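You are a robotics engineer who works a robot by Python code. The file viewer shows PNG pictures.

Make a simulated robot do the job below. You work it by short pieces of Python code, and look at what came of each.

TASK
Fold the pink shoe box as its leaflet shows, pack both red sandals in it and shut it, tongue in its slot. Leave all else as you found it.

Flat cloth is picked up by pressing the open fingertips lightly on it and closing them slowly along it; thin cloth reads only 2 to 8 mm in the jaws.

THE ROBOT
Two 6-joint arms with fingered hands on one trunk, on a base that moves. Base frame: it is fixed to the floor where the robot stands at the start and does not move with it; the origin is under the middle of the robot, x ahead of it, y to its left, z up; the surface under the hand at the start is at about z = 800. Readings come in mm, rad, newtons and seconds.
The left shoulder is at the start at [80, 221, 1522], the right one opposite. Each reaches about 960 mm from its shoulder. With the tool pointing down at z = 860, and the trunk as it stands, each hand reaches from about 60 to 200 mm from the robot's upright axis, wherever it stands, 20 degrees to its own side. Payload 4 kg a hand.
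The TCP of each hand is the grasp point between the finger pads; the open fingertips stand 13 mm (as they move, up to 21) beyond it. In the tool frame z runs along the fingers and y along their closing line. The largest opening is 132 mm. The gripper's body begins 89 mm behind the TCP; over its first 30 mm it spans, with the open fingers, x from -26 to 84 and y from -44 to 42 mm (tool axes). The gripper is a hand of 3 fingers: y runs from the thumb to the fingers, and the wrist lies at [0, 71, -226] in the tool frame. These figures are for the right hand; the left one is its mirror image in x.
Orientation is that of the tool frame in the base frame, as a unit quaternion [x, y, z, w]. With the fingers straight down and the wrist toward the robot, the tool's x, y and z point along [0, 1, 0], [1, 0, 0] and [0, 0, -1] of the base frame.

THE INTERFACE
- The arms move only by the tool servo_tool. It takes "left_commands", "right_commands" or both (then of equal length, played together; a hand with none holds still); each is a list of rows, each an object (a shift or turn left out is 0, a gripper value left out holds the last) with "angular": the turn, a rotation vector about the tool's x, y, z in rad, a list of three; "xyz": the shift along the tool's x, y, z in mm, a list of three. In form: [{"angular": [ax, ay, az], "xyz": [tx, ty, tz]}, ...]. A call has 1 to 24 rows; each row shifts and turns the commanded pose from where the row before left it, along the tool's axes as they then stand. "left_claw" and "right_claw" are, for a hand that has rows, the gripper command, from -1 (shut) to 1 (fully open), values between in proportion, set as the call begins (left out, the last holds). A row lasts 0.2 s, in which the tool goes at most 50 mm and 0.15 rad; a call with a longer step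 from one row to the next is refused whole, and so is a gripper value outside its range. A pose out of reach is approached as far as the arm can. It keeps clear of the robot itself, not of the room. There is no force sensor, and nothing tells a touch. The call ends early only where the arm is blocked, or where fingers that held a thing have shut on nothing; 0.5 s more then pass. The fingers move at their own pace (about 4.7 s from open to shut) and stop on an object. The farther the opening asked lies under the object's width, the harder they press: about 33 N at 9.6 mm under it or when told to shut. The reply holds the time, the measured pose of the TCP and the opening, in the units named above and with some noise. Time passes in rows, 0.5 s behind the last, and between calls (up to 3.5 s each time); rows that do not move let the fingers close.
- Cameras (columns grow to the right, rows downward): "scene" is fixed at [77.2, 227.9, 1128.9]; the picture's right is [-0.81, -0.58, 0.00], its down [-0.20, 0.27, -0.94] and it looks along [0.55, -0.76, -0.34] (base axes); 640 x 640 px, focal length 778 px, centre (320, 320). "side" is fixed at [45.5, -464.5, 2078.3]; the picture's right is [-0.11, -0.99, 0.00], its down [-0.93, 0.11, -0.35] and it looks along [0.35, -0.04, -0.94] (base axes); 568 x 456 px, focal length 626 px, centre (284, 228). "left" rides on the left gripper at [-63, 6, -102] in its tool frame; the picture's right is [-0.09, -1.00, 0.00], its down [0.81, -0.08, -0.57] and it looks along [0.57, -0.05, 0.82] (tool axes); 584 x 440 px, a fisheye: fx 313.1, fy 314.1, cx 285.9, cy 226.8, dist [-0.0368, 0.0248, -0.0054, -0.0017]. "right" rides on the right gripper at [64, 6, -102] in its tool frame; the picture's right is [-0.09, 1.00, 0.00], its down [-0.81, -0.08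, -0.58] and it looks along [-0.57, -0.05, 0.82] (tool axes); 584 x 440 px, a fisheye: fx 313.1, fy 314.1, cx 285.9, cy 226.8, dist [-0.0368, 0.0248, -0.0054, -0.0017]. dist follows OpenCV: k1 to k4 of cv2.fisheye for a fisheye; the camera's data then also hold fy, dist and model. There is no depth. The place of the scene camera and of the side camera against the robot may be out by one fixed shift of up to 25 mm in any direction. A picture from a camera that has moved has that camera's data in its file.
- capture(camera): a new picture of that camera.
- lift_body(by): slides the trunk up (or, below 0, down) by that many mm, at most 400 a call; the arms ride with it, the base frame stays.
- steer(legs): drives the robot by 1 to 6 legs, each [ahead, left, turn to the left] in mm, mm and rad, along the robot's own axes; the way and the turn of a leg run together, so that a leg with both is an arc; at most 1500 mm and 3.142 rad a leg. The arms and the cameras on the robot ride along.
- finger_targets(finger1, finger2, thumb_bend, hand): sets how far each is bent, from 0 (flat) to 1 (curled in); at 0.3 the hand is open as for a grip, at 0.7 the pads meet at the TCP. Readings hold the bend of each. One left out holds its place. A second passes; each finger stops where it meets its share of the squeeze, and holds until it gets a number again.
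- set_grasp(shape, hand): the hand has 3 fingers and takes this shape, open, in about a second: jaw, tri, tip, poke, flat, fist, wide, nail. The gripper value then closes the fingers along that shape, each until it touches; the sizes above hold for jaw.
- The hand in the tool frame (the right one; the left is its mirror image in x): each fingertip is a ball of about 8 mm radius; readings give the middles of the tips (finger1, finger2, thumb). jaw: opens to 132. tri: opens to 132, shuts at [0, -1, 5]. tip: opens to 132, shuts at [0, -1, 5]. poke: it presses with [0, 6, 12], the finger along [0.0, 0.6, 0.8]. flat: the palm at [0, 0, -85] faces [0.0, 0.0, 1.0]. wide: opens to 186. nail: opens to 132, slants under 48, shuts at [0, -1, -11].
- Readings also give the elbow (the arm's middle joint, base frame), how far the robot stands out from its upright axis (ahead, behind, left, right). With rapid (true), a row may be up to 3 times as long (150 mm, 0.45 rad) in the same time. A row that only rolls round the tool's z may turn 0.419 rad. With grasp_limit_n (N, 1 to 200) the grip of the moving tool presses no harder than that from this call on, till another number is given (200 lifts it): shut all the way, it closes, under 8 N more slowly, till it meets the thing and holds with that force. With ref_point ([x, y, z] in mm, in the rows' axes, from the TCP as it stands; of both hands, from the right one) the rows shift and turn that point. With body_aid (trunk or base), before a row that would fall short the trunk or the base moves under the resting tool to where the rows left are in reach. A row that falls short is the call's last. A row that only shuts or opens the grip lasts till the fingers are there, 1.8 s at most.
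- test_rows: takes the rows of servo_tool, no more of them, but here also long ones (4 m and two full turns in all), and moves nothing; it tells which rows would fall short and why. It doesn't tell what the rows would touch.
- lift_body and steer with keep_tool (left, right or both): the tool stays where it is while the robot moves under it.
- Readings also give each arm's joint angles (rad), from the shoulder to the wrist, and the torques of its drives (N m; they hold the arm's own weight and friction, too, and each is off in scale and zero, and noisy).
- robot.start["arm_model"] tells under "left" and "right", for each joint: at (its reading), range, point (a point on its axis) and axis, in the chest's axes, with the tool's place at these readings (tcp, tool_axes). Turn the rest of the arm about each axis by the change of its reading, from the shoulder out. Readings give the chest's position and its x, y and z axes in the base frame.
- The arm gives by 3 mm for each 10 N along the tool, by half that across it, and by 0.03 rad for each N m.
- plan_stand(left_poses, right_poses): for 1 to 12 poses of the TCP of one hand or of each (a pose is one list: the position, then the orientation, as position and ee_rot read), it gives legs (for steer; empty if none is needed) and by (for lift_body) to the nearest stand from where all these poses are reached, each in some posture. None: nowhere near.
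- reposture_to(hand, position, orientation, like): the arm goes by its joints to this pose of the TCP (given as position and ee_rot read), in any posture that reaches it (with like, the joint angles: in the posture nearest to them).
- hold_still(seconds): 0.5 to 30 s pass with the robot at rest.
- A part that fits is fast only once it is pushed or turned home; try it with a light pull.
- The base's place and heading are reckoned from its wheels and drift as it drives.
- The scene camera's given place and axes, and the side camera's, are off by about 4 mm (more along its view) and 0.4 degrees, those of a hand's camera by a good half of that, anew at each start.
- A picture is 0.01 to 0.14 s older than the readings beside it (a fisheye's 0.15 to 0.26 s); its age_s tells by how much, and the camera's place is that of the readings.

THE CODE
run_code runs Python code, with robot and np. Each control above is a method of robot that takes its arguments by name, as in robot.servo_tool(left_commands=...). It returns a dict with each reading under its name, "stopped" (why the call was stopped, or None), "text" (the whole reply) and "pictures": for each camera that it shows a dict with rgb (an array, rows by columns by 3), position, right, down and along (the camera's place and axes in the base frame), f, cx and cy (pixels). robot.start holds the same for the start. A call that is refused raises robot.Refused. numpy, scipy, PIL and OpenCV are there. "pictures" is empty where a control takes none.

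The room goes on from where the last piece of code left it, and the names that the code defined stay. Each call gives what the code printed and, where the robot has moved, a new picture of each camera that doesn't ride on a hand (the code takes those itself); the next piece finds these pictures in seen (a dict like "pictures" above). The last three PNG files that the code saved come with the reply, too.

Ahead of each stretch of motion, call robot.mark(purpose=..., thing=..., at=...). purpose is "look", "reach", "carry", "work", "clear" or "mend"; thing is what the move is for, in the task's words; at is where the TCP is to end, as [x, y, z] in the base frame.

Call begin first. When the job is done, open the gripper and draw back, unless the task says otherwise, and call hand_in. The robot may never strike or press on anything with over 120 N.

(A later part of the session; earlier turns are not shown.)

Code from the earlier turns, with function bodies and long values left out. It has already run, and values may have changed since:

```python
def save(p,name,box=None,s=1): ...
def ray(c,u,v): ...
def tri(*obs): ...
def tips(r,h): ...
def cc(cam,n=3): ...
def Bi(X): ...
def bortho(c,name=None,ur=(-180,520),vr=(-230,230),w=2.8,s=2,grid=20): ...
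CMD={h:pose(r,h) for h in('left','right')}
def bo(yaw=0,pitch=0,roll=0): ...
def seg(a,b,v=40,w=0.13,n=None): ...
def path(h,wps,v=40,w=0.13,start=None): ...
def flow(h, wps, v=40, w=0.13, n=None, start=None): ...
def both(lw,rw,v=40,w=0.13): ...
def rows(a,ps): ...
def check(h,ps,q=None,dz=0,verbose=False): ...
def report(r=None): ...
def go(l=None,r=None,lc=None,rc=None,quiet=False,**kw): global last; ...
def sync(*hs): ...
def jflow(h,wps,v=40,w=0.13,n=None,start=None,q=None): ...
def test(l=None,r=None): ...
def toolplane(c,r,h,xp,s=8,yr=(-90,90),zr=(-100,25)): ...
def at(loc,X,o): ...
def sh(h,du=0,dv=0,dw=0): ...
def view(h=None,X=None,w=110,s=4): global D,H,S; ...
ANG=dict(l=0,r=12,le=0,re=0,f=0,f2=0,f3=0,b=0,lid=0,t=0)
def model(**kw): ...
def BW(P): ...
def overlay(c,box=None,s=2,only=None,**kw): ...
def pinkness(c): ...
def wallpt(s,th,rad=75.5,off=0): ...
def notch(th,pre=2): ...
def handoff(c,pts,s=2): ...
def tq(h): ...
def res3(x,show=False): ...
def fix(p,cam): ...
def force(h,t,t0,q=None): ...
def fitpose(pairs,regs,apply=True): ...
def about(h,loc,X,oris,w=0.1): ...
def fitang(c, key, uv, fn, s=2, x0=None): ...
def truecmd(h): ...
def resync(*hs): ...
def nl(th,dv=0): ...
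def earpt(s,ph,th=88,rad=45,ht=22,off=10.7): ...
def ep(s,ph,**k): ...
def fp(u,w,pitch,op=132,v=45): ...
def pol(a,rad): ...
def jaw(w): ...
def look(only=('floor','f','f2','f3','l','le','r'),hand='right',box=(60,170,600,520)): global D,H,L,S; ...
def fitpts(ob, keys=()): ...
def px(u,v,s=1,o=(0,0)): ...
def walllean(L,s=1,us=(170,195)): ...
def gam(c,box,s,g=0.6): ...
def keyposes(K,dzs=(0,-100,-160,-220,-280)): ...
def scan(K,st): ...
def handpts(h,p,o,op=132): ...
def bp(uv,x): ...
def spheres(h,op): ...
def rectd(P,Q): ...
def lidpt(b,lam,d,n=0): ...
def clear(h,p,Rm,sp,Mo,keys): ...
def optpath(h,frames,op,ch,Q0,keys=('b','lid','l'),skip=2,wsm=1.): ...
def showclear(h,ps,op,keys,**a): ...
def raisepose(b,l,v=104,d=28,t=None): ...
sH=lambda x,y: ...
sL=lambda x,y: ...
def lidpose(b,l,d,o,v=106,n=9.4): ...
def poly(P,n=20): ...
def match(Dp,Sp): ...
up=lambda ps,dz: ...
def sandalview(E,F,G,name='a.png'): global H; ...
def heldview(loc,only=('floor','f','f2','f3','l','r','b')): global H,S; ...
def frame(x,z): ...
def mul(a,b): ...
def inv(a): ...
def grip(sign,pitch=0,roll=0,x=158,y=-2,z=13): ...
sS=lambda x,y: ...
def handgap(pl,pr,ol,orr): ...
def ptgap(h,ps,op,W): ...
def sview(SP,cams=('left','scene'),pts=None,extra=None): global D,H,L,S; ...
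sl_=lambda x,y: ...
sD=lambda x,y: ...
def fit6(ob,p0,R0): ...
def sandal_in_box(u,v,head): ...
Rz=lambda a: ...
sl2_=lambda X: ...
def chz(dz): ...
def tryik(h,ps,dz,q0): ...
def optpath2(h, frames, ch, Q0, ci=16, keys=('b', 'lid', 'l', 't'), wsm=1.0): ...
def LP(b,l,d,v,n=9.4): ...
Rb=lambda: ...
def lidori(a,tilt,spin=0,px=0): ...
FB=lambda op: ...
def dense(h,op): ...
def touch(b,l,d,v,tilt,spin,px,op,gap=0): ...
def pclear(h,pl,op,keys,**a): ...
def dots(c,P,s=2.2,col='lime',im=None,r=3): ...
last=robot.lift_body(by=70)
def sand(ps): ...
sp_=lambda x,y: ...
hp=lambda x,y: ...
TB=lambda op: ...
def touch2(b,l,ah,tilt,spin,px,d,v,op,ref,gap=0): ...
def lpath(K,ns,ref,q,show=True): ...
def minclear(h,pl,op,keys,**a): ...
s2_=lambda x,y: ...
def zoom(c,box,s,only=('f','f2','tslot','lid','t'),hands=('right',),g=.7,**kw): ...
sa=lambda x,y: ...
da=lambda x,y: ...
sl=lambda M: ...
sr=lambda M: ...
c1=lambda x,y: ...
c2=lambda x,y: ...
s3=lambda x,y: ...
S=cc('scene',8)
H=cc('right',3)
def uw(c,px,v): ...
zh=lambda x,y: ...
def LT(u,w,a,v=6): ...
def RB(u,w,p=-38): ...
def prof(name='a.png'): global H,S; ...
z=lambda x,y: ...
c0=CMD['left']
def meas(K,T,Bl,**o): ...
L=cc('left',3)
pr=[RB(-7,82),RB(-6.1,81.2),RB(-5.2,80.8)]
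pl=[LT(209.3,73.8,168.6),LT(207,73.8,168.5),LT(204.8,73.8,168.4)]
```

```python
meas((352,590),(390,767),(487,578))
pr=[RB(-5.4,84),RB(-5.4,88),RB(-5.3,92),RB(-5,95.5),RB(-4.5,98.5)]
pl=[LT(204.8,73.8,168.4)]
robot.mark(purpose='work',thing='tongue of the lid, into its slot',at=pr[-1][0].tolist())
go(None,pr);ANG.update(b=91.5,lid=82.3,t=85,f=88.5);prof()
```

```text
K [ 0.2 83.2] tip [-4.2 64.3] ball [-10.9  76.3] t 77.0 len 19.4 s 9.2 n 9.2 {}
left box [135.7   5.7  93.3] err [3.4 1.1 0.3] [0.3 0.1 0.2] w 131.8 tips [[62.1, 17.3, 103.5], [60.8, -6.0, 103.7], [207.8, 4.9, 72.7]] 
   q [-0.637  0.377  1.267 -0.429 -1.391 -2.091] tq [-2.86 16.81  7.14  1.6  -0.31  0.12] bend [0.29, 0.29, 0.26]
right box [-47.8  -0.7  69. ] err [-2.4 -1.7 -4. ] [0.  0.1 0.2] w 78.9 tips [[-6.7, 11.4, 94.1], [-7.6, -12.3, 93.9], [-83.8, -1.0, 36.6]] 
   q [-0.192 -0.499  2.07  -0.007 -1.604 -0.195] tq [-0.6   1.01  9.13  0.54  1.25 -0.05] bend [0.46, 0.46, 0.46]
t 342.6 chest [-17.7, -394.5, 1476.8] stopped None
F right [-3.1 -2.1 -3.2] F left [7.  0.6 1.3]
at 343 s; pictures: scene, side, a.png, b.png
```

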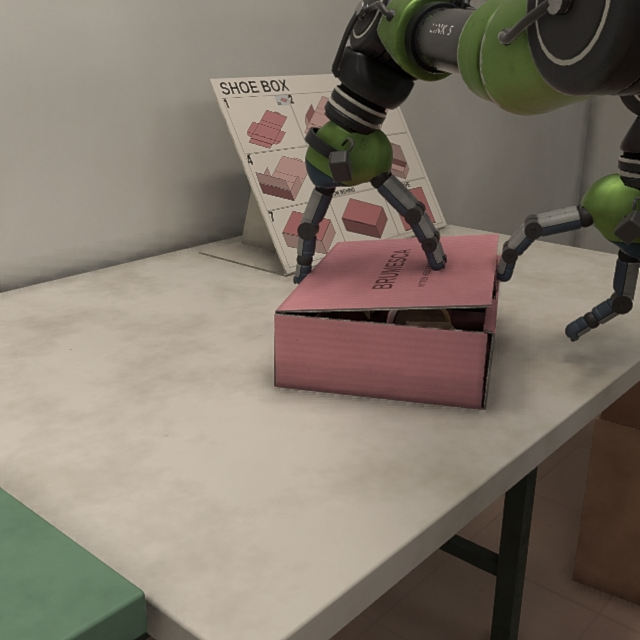

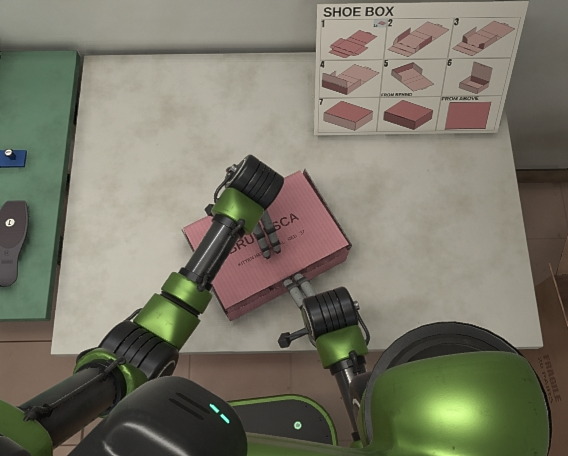

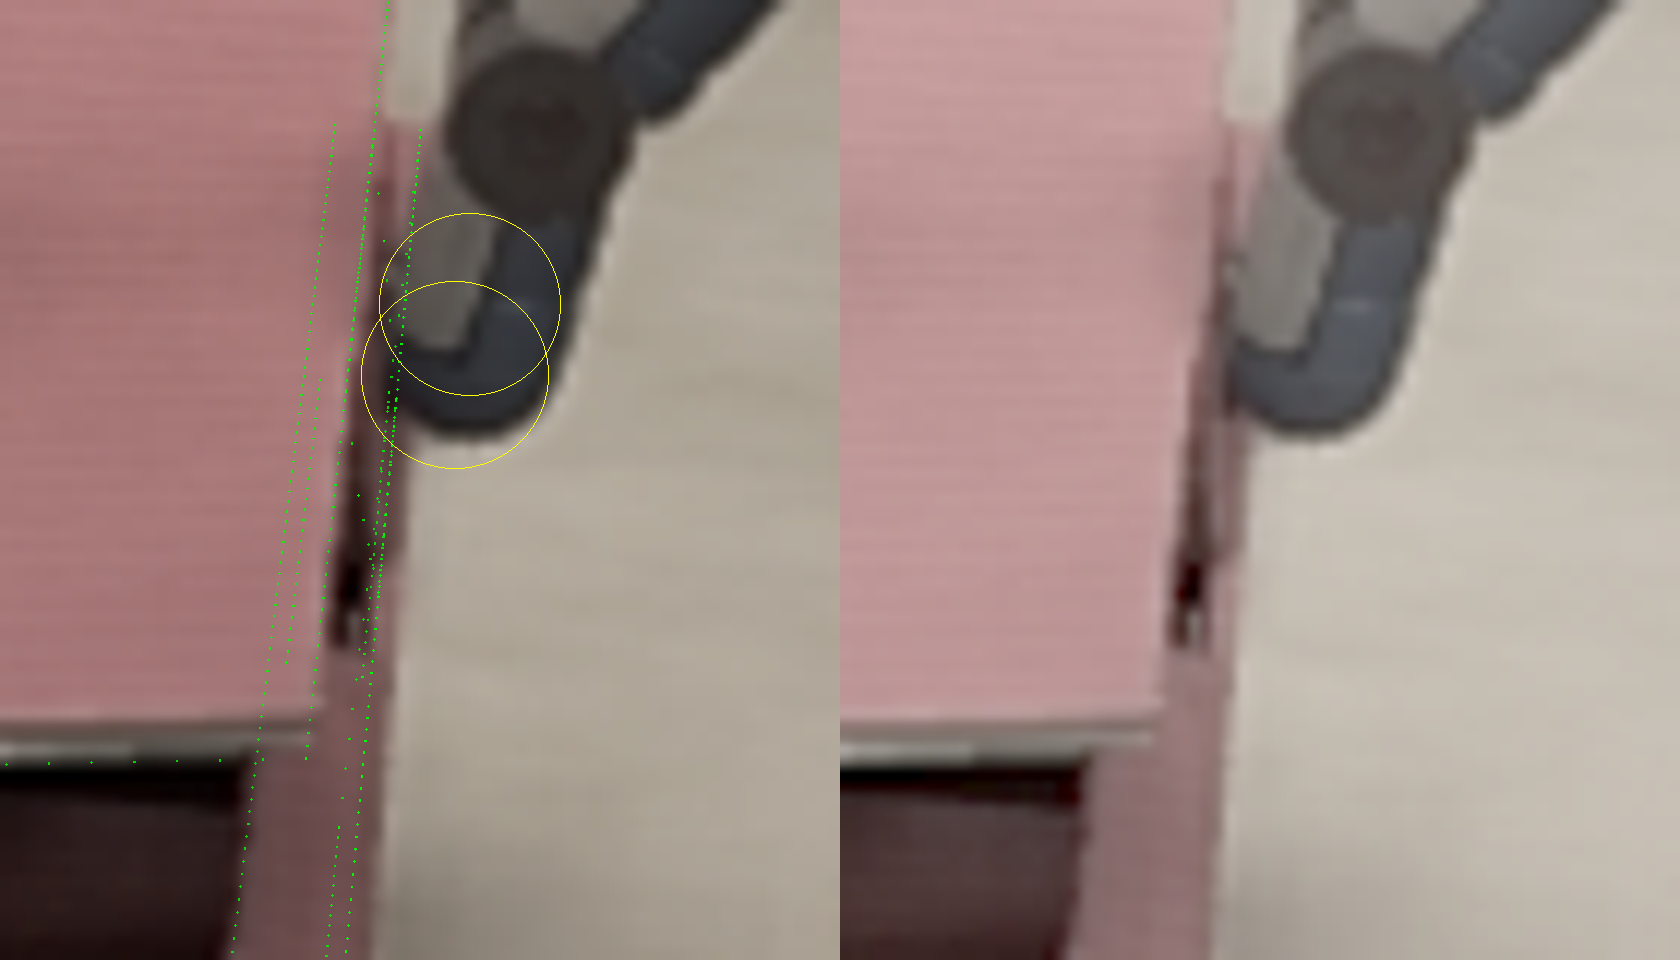

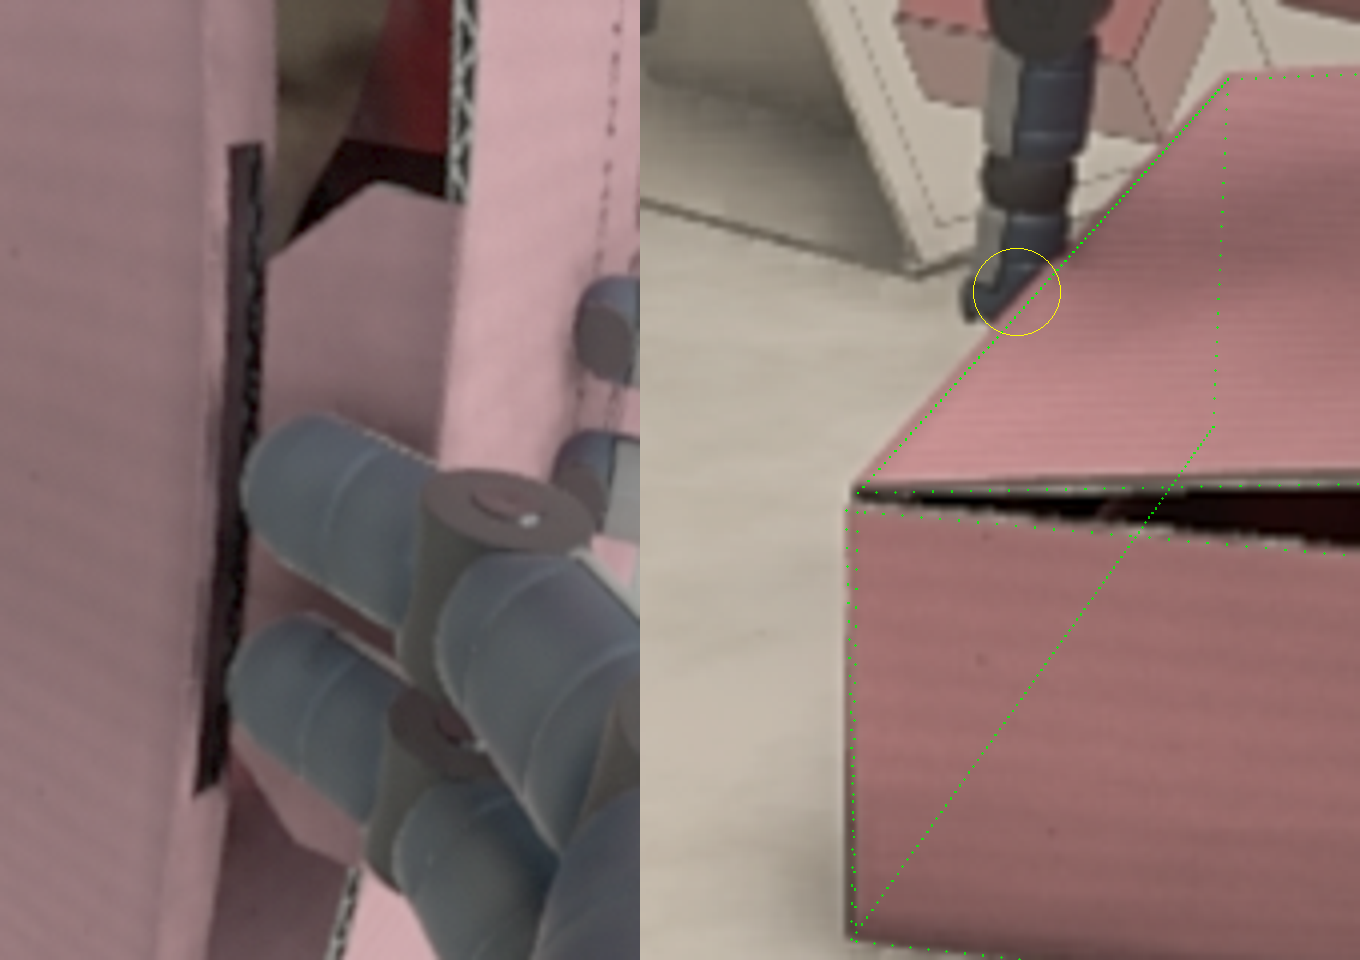

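```python
meas((356,372),(374,558),(472,362),slot_out=(366,648),outer=(398,655))
zh=lambda x,y:(330+x/4-.5,50+y/4-.5)
for n,p,q in(('slot out near',(366,648),(229,147)),('tip outer corner',(386,560),(268,260))):
    print(n,tri([(S,*z(*p)),(H,*zh(*q))]))
for n,q,v in(('slot out near',(229,147),42.5),('slot in near',(262,143),42.5),('slot out far',(194,797),-42.5),('slot in far',(221,788),-42.5),('tip near',(268,260),29),('tip far',(232,740),-29),('K near',(466,206),40),('K far',(357,868),-40)):
    print(n,uw(H,zh(*q),v))
save(gam(S,(482,268,512,308),24,.5),'a.png')
```

```text
K [  1.4 102. ] tip [-1.3 82.7] ball [-8.  95.4] t 82.0 len 19.5 s 7.8 n 8.4 {'slot_out': array([-1.3, 79. ]), 'outer': array([-4. , 78.6])}
Traceback (most recent call last):
  File "code170", line 4, in <module>
    print(n,tri([(S,*z(*p)),(H,*zh(*q))]))
            ~~~^^^^^^^^^^^^^^^^^^^^^^^^^^
  File "code2", line 27, in tri
    for c,u,v in obs:
        ^^^^^
ValueError: not enough values to unpack (expected 3, got 2)
at 343 s; pictures: none, as the robot has not moved
```

```python
def tri2(obs):
    A=np.zeros((3,3));b=np.zeros(3)
    for c,px in obs:
        d=ray(c,px[0],px[1]);M=np.eye(3)-np.outer(d,d);A+=M;b+=M@np.array(c['position'],float)
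    return Bi(np.linalg.solve(A,b)).round(1)
for n,p,q in(('slot out near',(366,648),(229,147)),('tip outer corner',(386,560),(268,260))):
    print(n,tri2([(S,z(*p)),(H,zh(*q))]))
for n,q,v in(('slot out near',(229,147),42.5),('slot in near',(262,143),42.5),('slot out far',(194,797),-42.5),('slot in far',(221,788),-42.5),('tip near',(268,260),29),('tip far',(232,740),-29),('K near',(466,206),40),('K far',(357,868),-40)):
    print(n,uw(H,zh(*q),v))
save(gam(S,(482,268,512,308),24,.5),'a.png')
```

```text
slot out near [-1.2 42.4 79.2]
tip outer corner [-2.  31.7 84.1]
slot out near [-1.8 79.9]
slot in near [ 3.3 80.5]
slot out far [ 1.1 78.2]
slot in far [ 5.2 79.7]
tip near [ 6.3 79.6]
tip far [-0.5 84.1]
K near [  5.9 102.9]
K far [  2.3 103.7]
at 343 s; pictures: a.png
```

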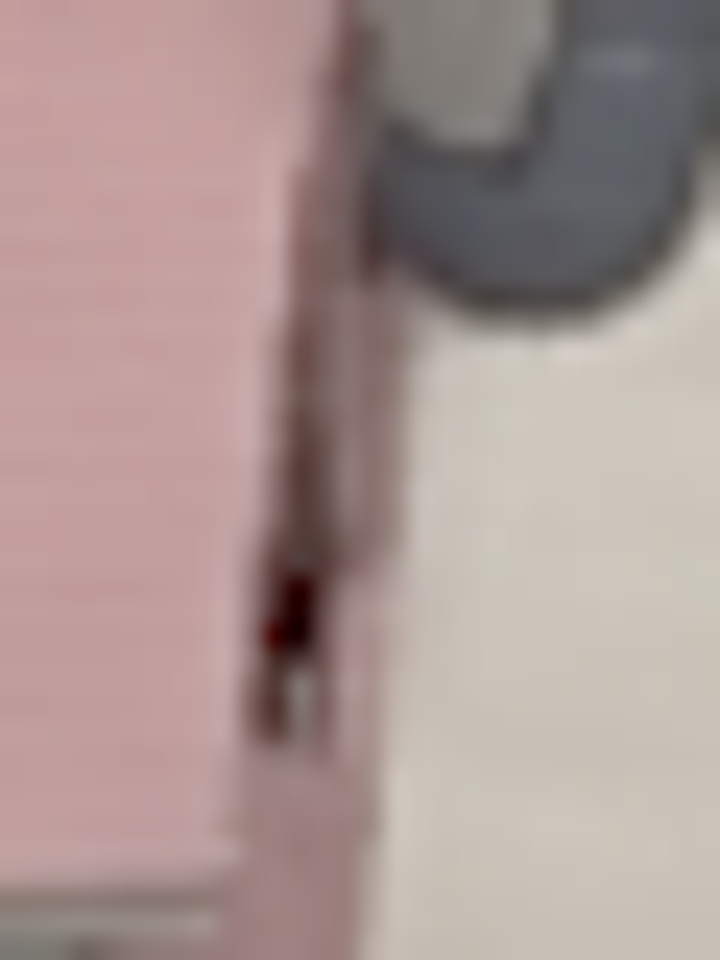

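```python
pr=[RB(-3.2,96),RB(-2.4,93.3)]
pl=[LT(205.8,73.8,169),LT(206.3,73.8,169.6)]
go(pl,pr);ANG.update(b=90.5,lid=84,t=90);prof()
```

```text
left box [135.6   6.7  90.5] err [ 1.9  1.6 -1. ] [0.4 0.1 0.3] w 131.0 tips [[62.0, 18.9, 99.2], [62.5, -6.3, 99.0], [209.1, 6.7, 73.9]] 
   q [-0.646  0.372  1.265 -0.45  -1.377 -2.079] tq [-1.97 17.09  7.4   1.23  0.01  0.23] bend [0.3, 0.3, 0.31]
right box [-46.4  -0.3  64.7] err [-3.3 -1.6 -3.1] [ 0.1 -0.1  0.1] w 78.2 tips [[-6.7, 11.7, 88.8], [-6.3, -11.9, 89.7], [-82.4, -0.5, 32.2]] 
   q [-0.195 -0.492  2.051 -0.005 -1.592 -0.192] tq [ 0.12  2.44  8.44  0.48  1.56 -0.11] bend [0.47, 0.47, 0.46]
t 343.6 chest [-18.2, -394.7, 1476.8] stopped None
F right [-6.2 -1.   0.3] F left [4.8 1.  2. ]
at 344 s; pictures: scene, side, a.png, b.png
```

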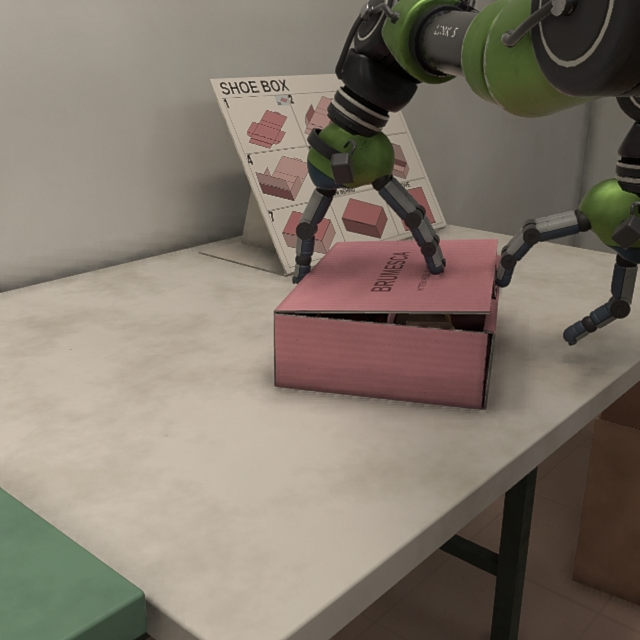

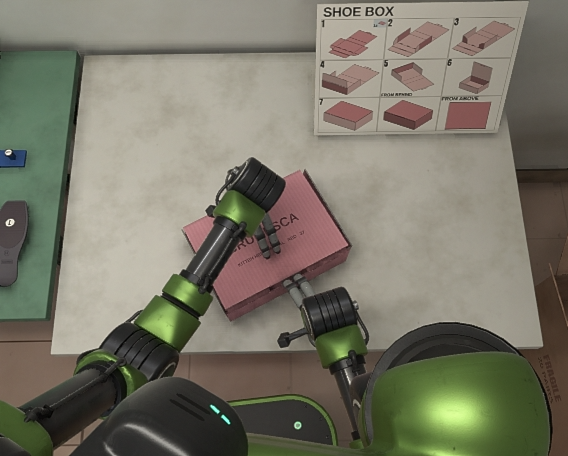

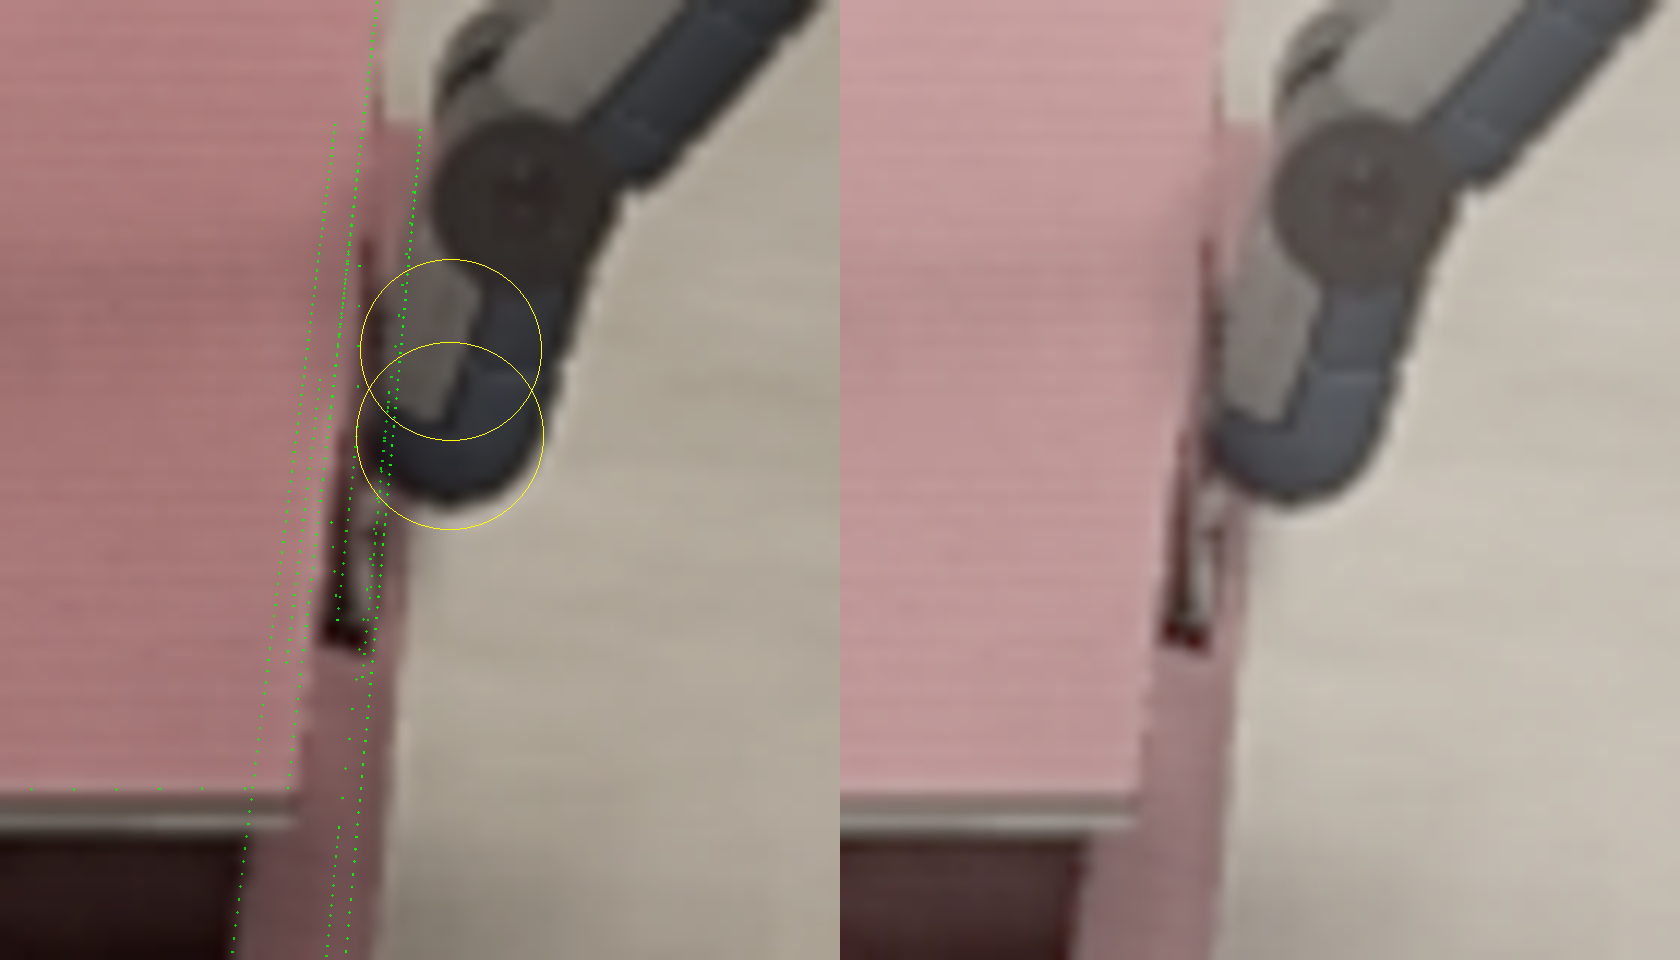

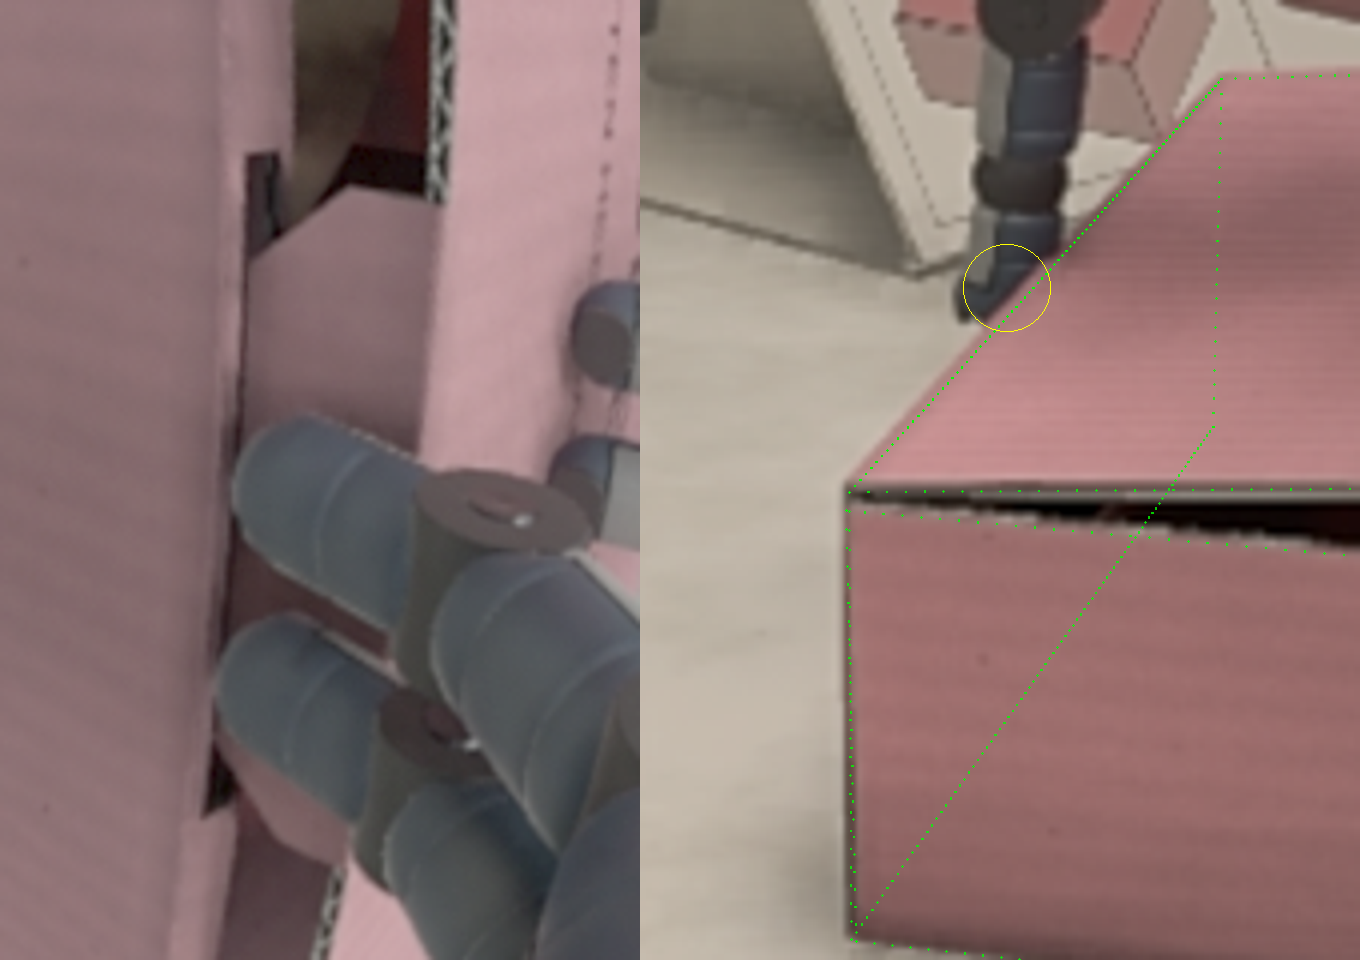

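```python
pr=[RB(-2.5,90.8),RB(-2.7,88.5),RB(-6.5,85.3),RB(-8.8,81),RB(-9,77.5)]
pl=[LT(206.3,73.8,170.3),LT(206.3,73.8,171),LT(206.8,73.8,171.7),LT(207.3,73.8,172.3),LT(207.6,73.8,173)]
go(pl,pr);ANG.update(b=90.5,lid=87,t=87);prof()
```

```text
left box [136.1   5.5  86. ] err [ 2.4  0.4 -1.1] [0.4 0.3 0.3] w 131.8 tips [[60.8, 16.9, 90.6], [61.7, -6.4, 90.4], [208.8, 5.9, 72.1]] 
   q [-0.67   0.354  1.274 -0.51  -1.358 -2.046] tq [-1.67 15.96  6.48  0.66  0.34  0.21] bend [0.3, 0.29, 0.27]
right box [-52.2  -0.4  52.7] err [-2.5 -1.4  0.7] [ 0.4 -0.9  0.1] w 82.3 tips [[-8.7, 12.0, 81.2], [-8.2, -11.8, 81.2], [-87.6, -0.6, 19.7]] 
   q [-0.188 -0.51   2.021 -0.003 -1.527 -0.197] tq [ 0.2  -2.46  4.39  0.32 -0.15 -0.19] bend [0.44, 0.44, 0.46]
t 345.1 chest [-18.8, -394.1, 1476.4] stopped None
F right [-1.  -1.7  6.6] F left [2.6 1.3 5.6]
at 345 s; pictures: scene, side, a.png, b.png
```

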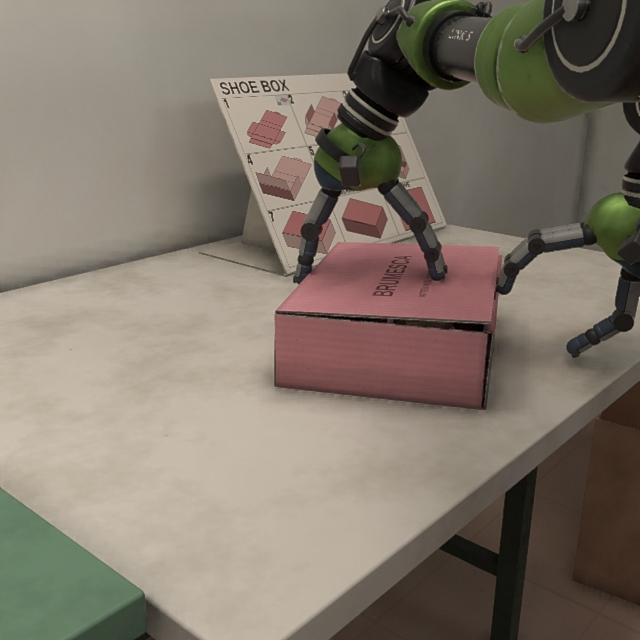

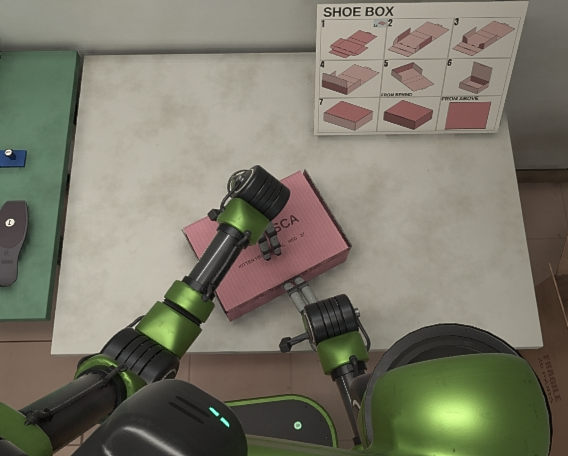

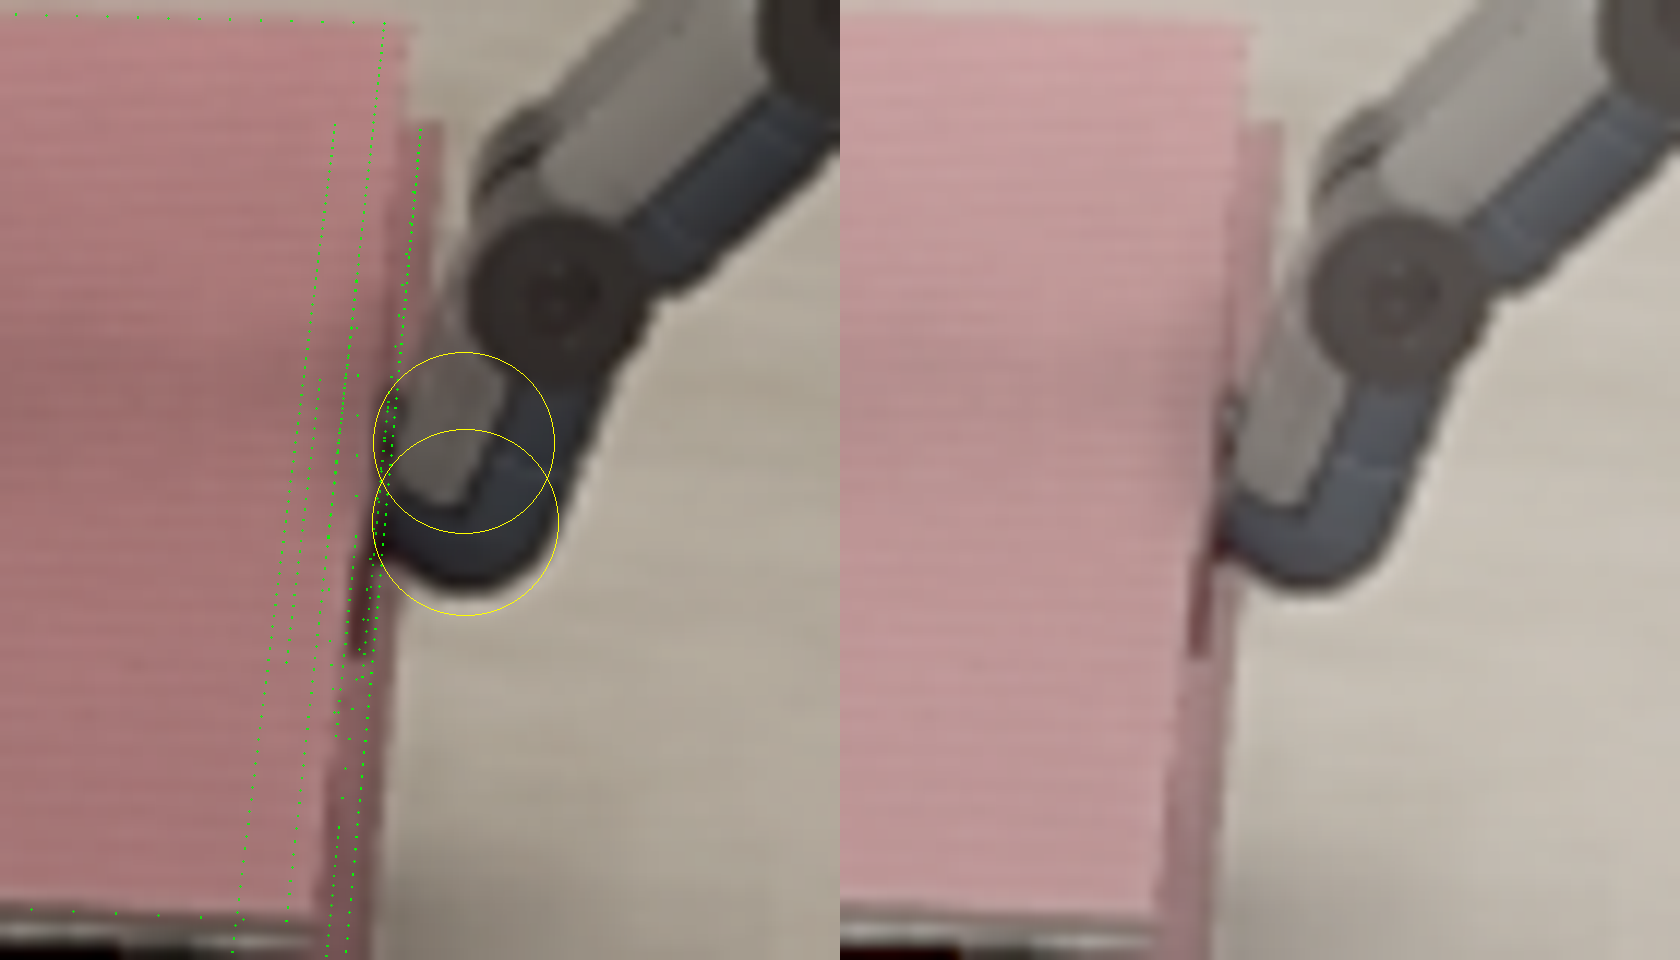

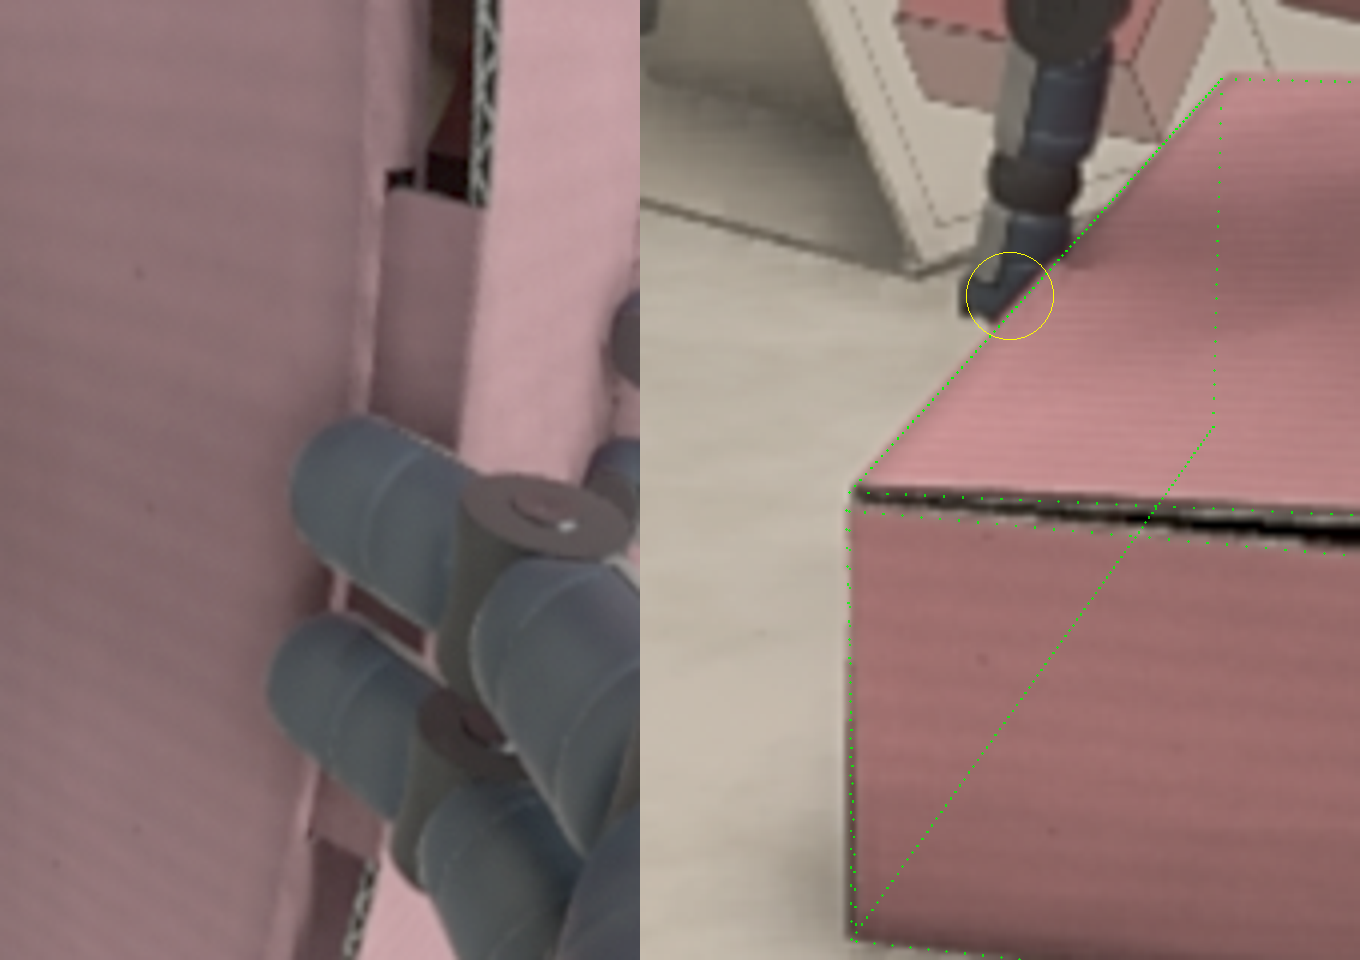

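```python
pl=[LT(208.3,73.8,174),LT(209.2,73.8,175),LT(210,73.6,175.9)]
robot.mark(purpose='work',thing='lid of the pink shoe box, press home',at=pl[-1][0].tolist())
go(pl,None);ANG.update(b=90,lid=89.7,t=87);prof()
```

```text
left box [136.    5.   85.6] err [ 0.8 -0.8  2.4] [-0.2  0.8  0.1] w 131.9 tips [[60.6, 16.7, 87.3], [61.5, -7.2, 86.5], [209.2, 5.1, 74.5]] 
   q [-0.682  0.342  1.283 -0.545 -1.339 -2.025] tq [-0.82 14.98  6.09 -0.37  0.33 -0.03] bend [0.29, 0.3, 0.28]
right box [-51.4  -0.7  53.5] err [-1.6 -1.4  1.5] [ 0.6 -1.3  0.1] w 79.8 tips [[-10.6, 10.6, 80.4], [-11.3, -13.0, 80.1], [-86.5, -1.0, 20.2]] 
   q [-0.187 -0.508  2.025 -0.002 -1.524 -0.199] tq [-0.37 -5.2   1.23 -0.16 -1.57 -0.11] bend [0.46, 0.46, 0.46]
t 346.6 chest [-19.1, -393.9, 1476.3] stopped None
F right [ 2.3 -1.6 11.9] F left [ 0.2 -0.4  6.4]
at 347 s; pictures: scene, side, a.png, b.png
```

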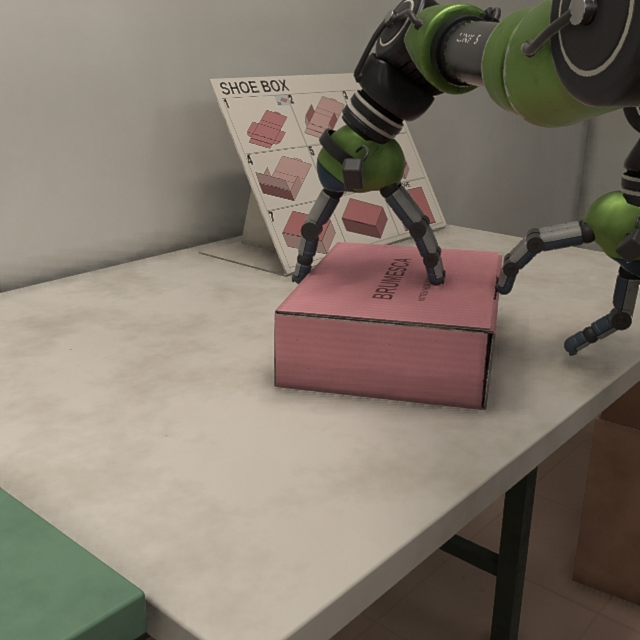

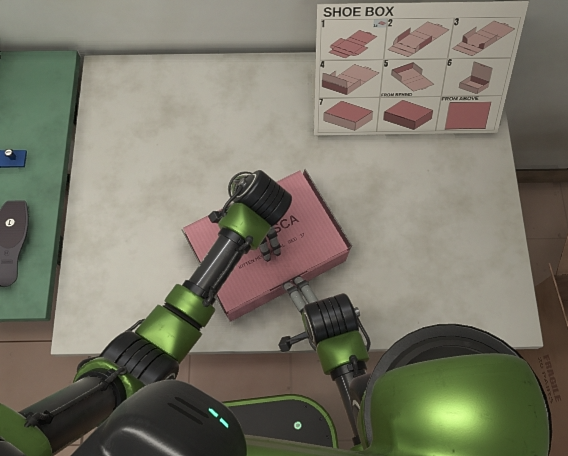

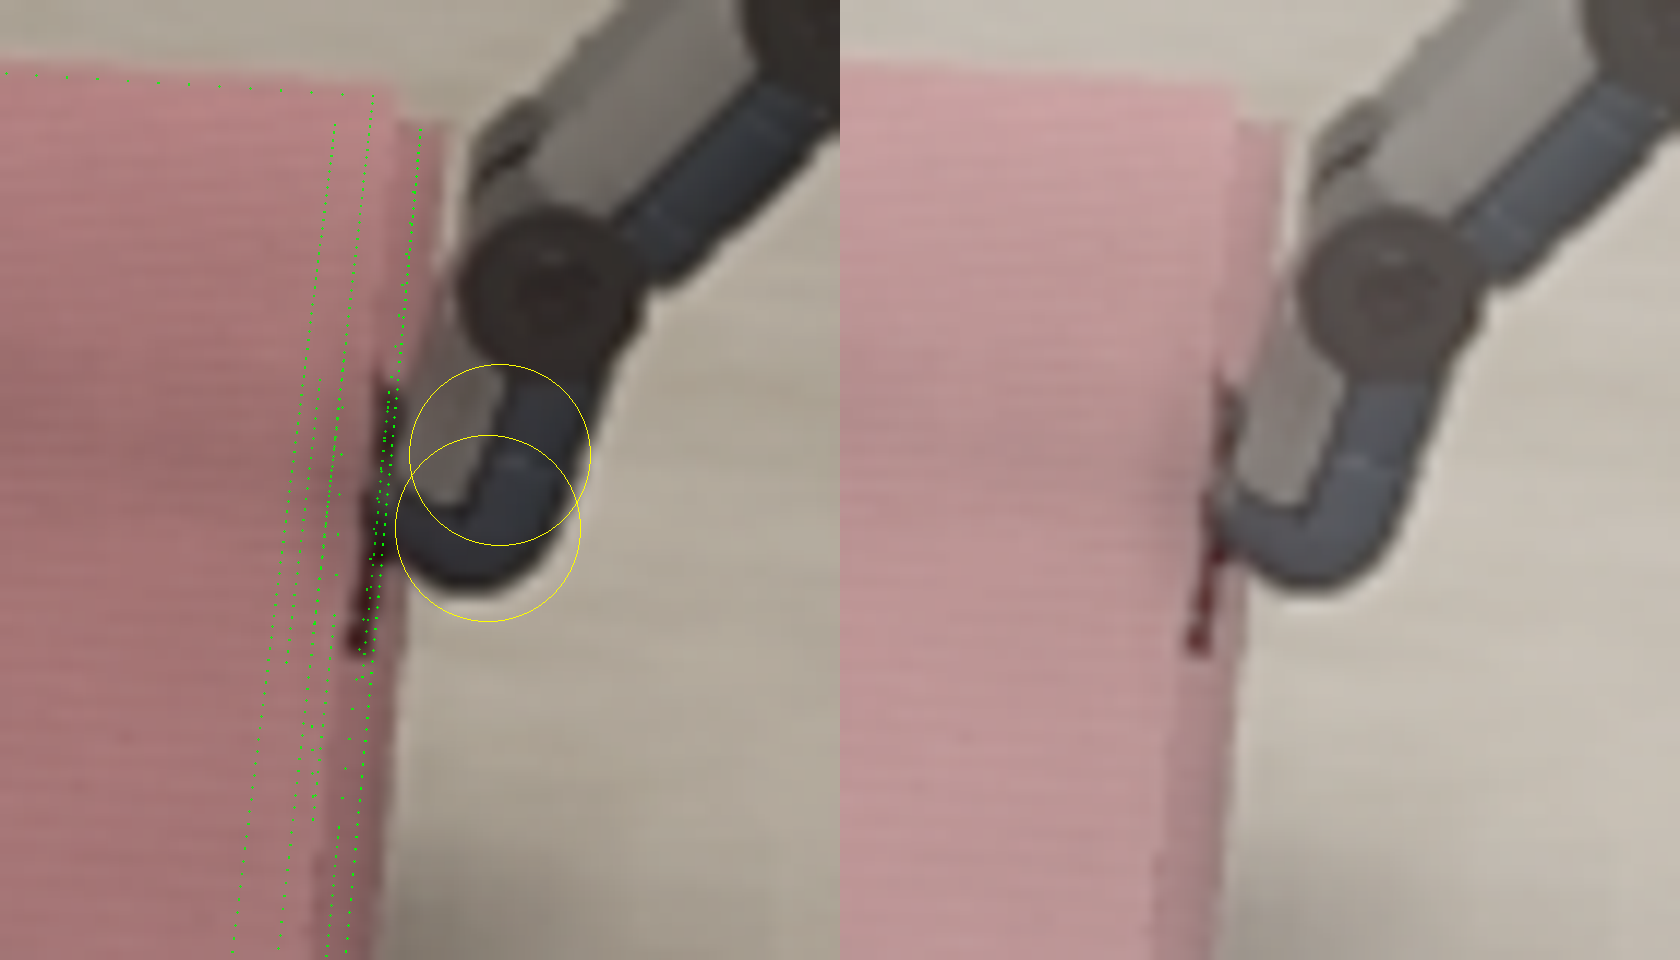

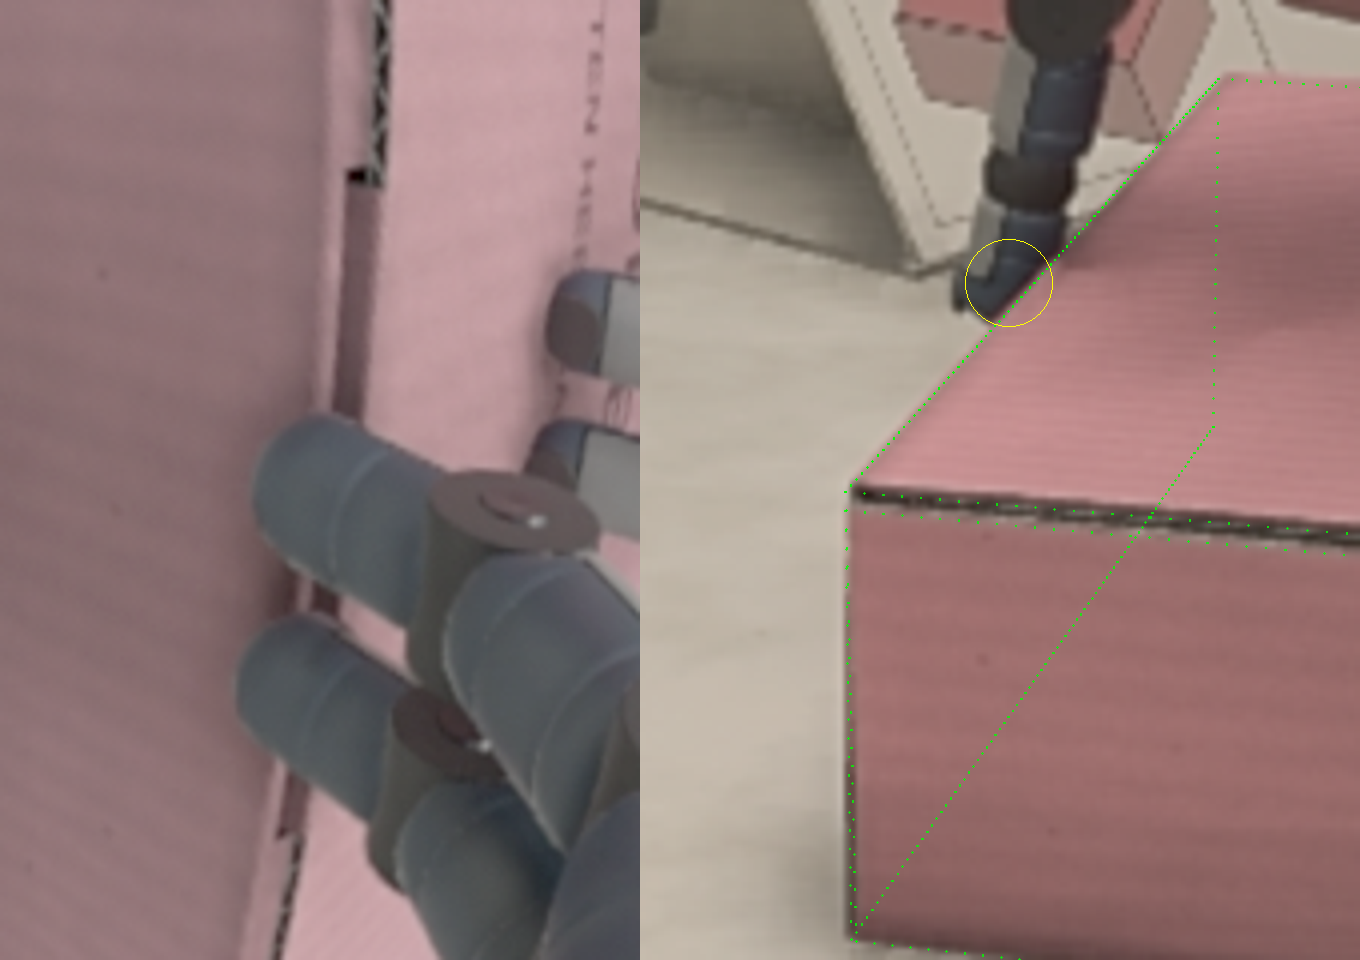

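```python
Sclosed=S;c0=CMD['left']
pr=[RB(-12,82),RB(-22,86),RB(-40,92)]
pl=[c0,c0,c0,LT(211,76,175.5),LT(215,79,174.7)]
robot.mark(purpose='clear',thing='pink shoe box',at=pr[-1][0].tolist())
go(pl,pr);prof()
```

```text
left box [140.2   6.1  89.4] err [-0.5 -0.1 -0.7] [ 0.4 -0.1 -0. ] w 131.2 tips [[68.9, 18.2, 89.6], [68.9, -6.1, 89.9], [214.4, 5.7, 77.4]] 
   q [-0.674  0.347  1.286 -0.541 -1.346 -2.04 ] tq [-0.49 19.86  8.76 -0.85  0.55  0.07] bend [0.32, 0.32, 0.24]
right box [-80.6   0.1  63. ] err [-0.2  0.1 -3.5] [0.1 0.1 0.1] w 78.2 tips [[-41.4, 11.5, 87.1], [-40.9, -12.2, 86.5], [-116.6, -0.1, 30.6]] 
   q [-0.161 -0.585  2.1   -0.007 -1.546 -0.227] tq [-0.16 -3.41  7.34  0.01  0.39  0.15] bend [0.47, 0.47, 0.46]
t 348.2 chest [-18.3, -394.0, 1476.0] stopped None
F right [ 2.3 -0.8 -2.2] F left [-0.7 -0.1 -1.2]
at 348 s; pictures: scene, side, a.png, b.png
```

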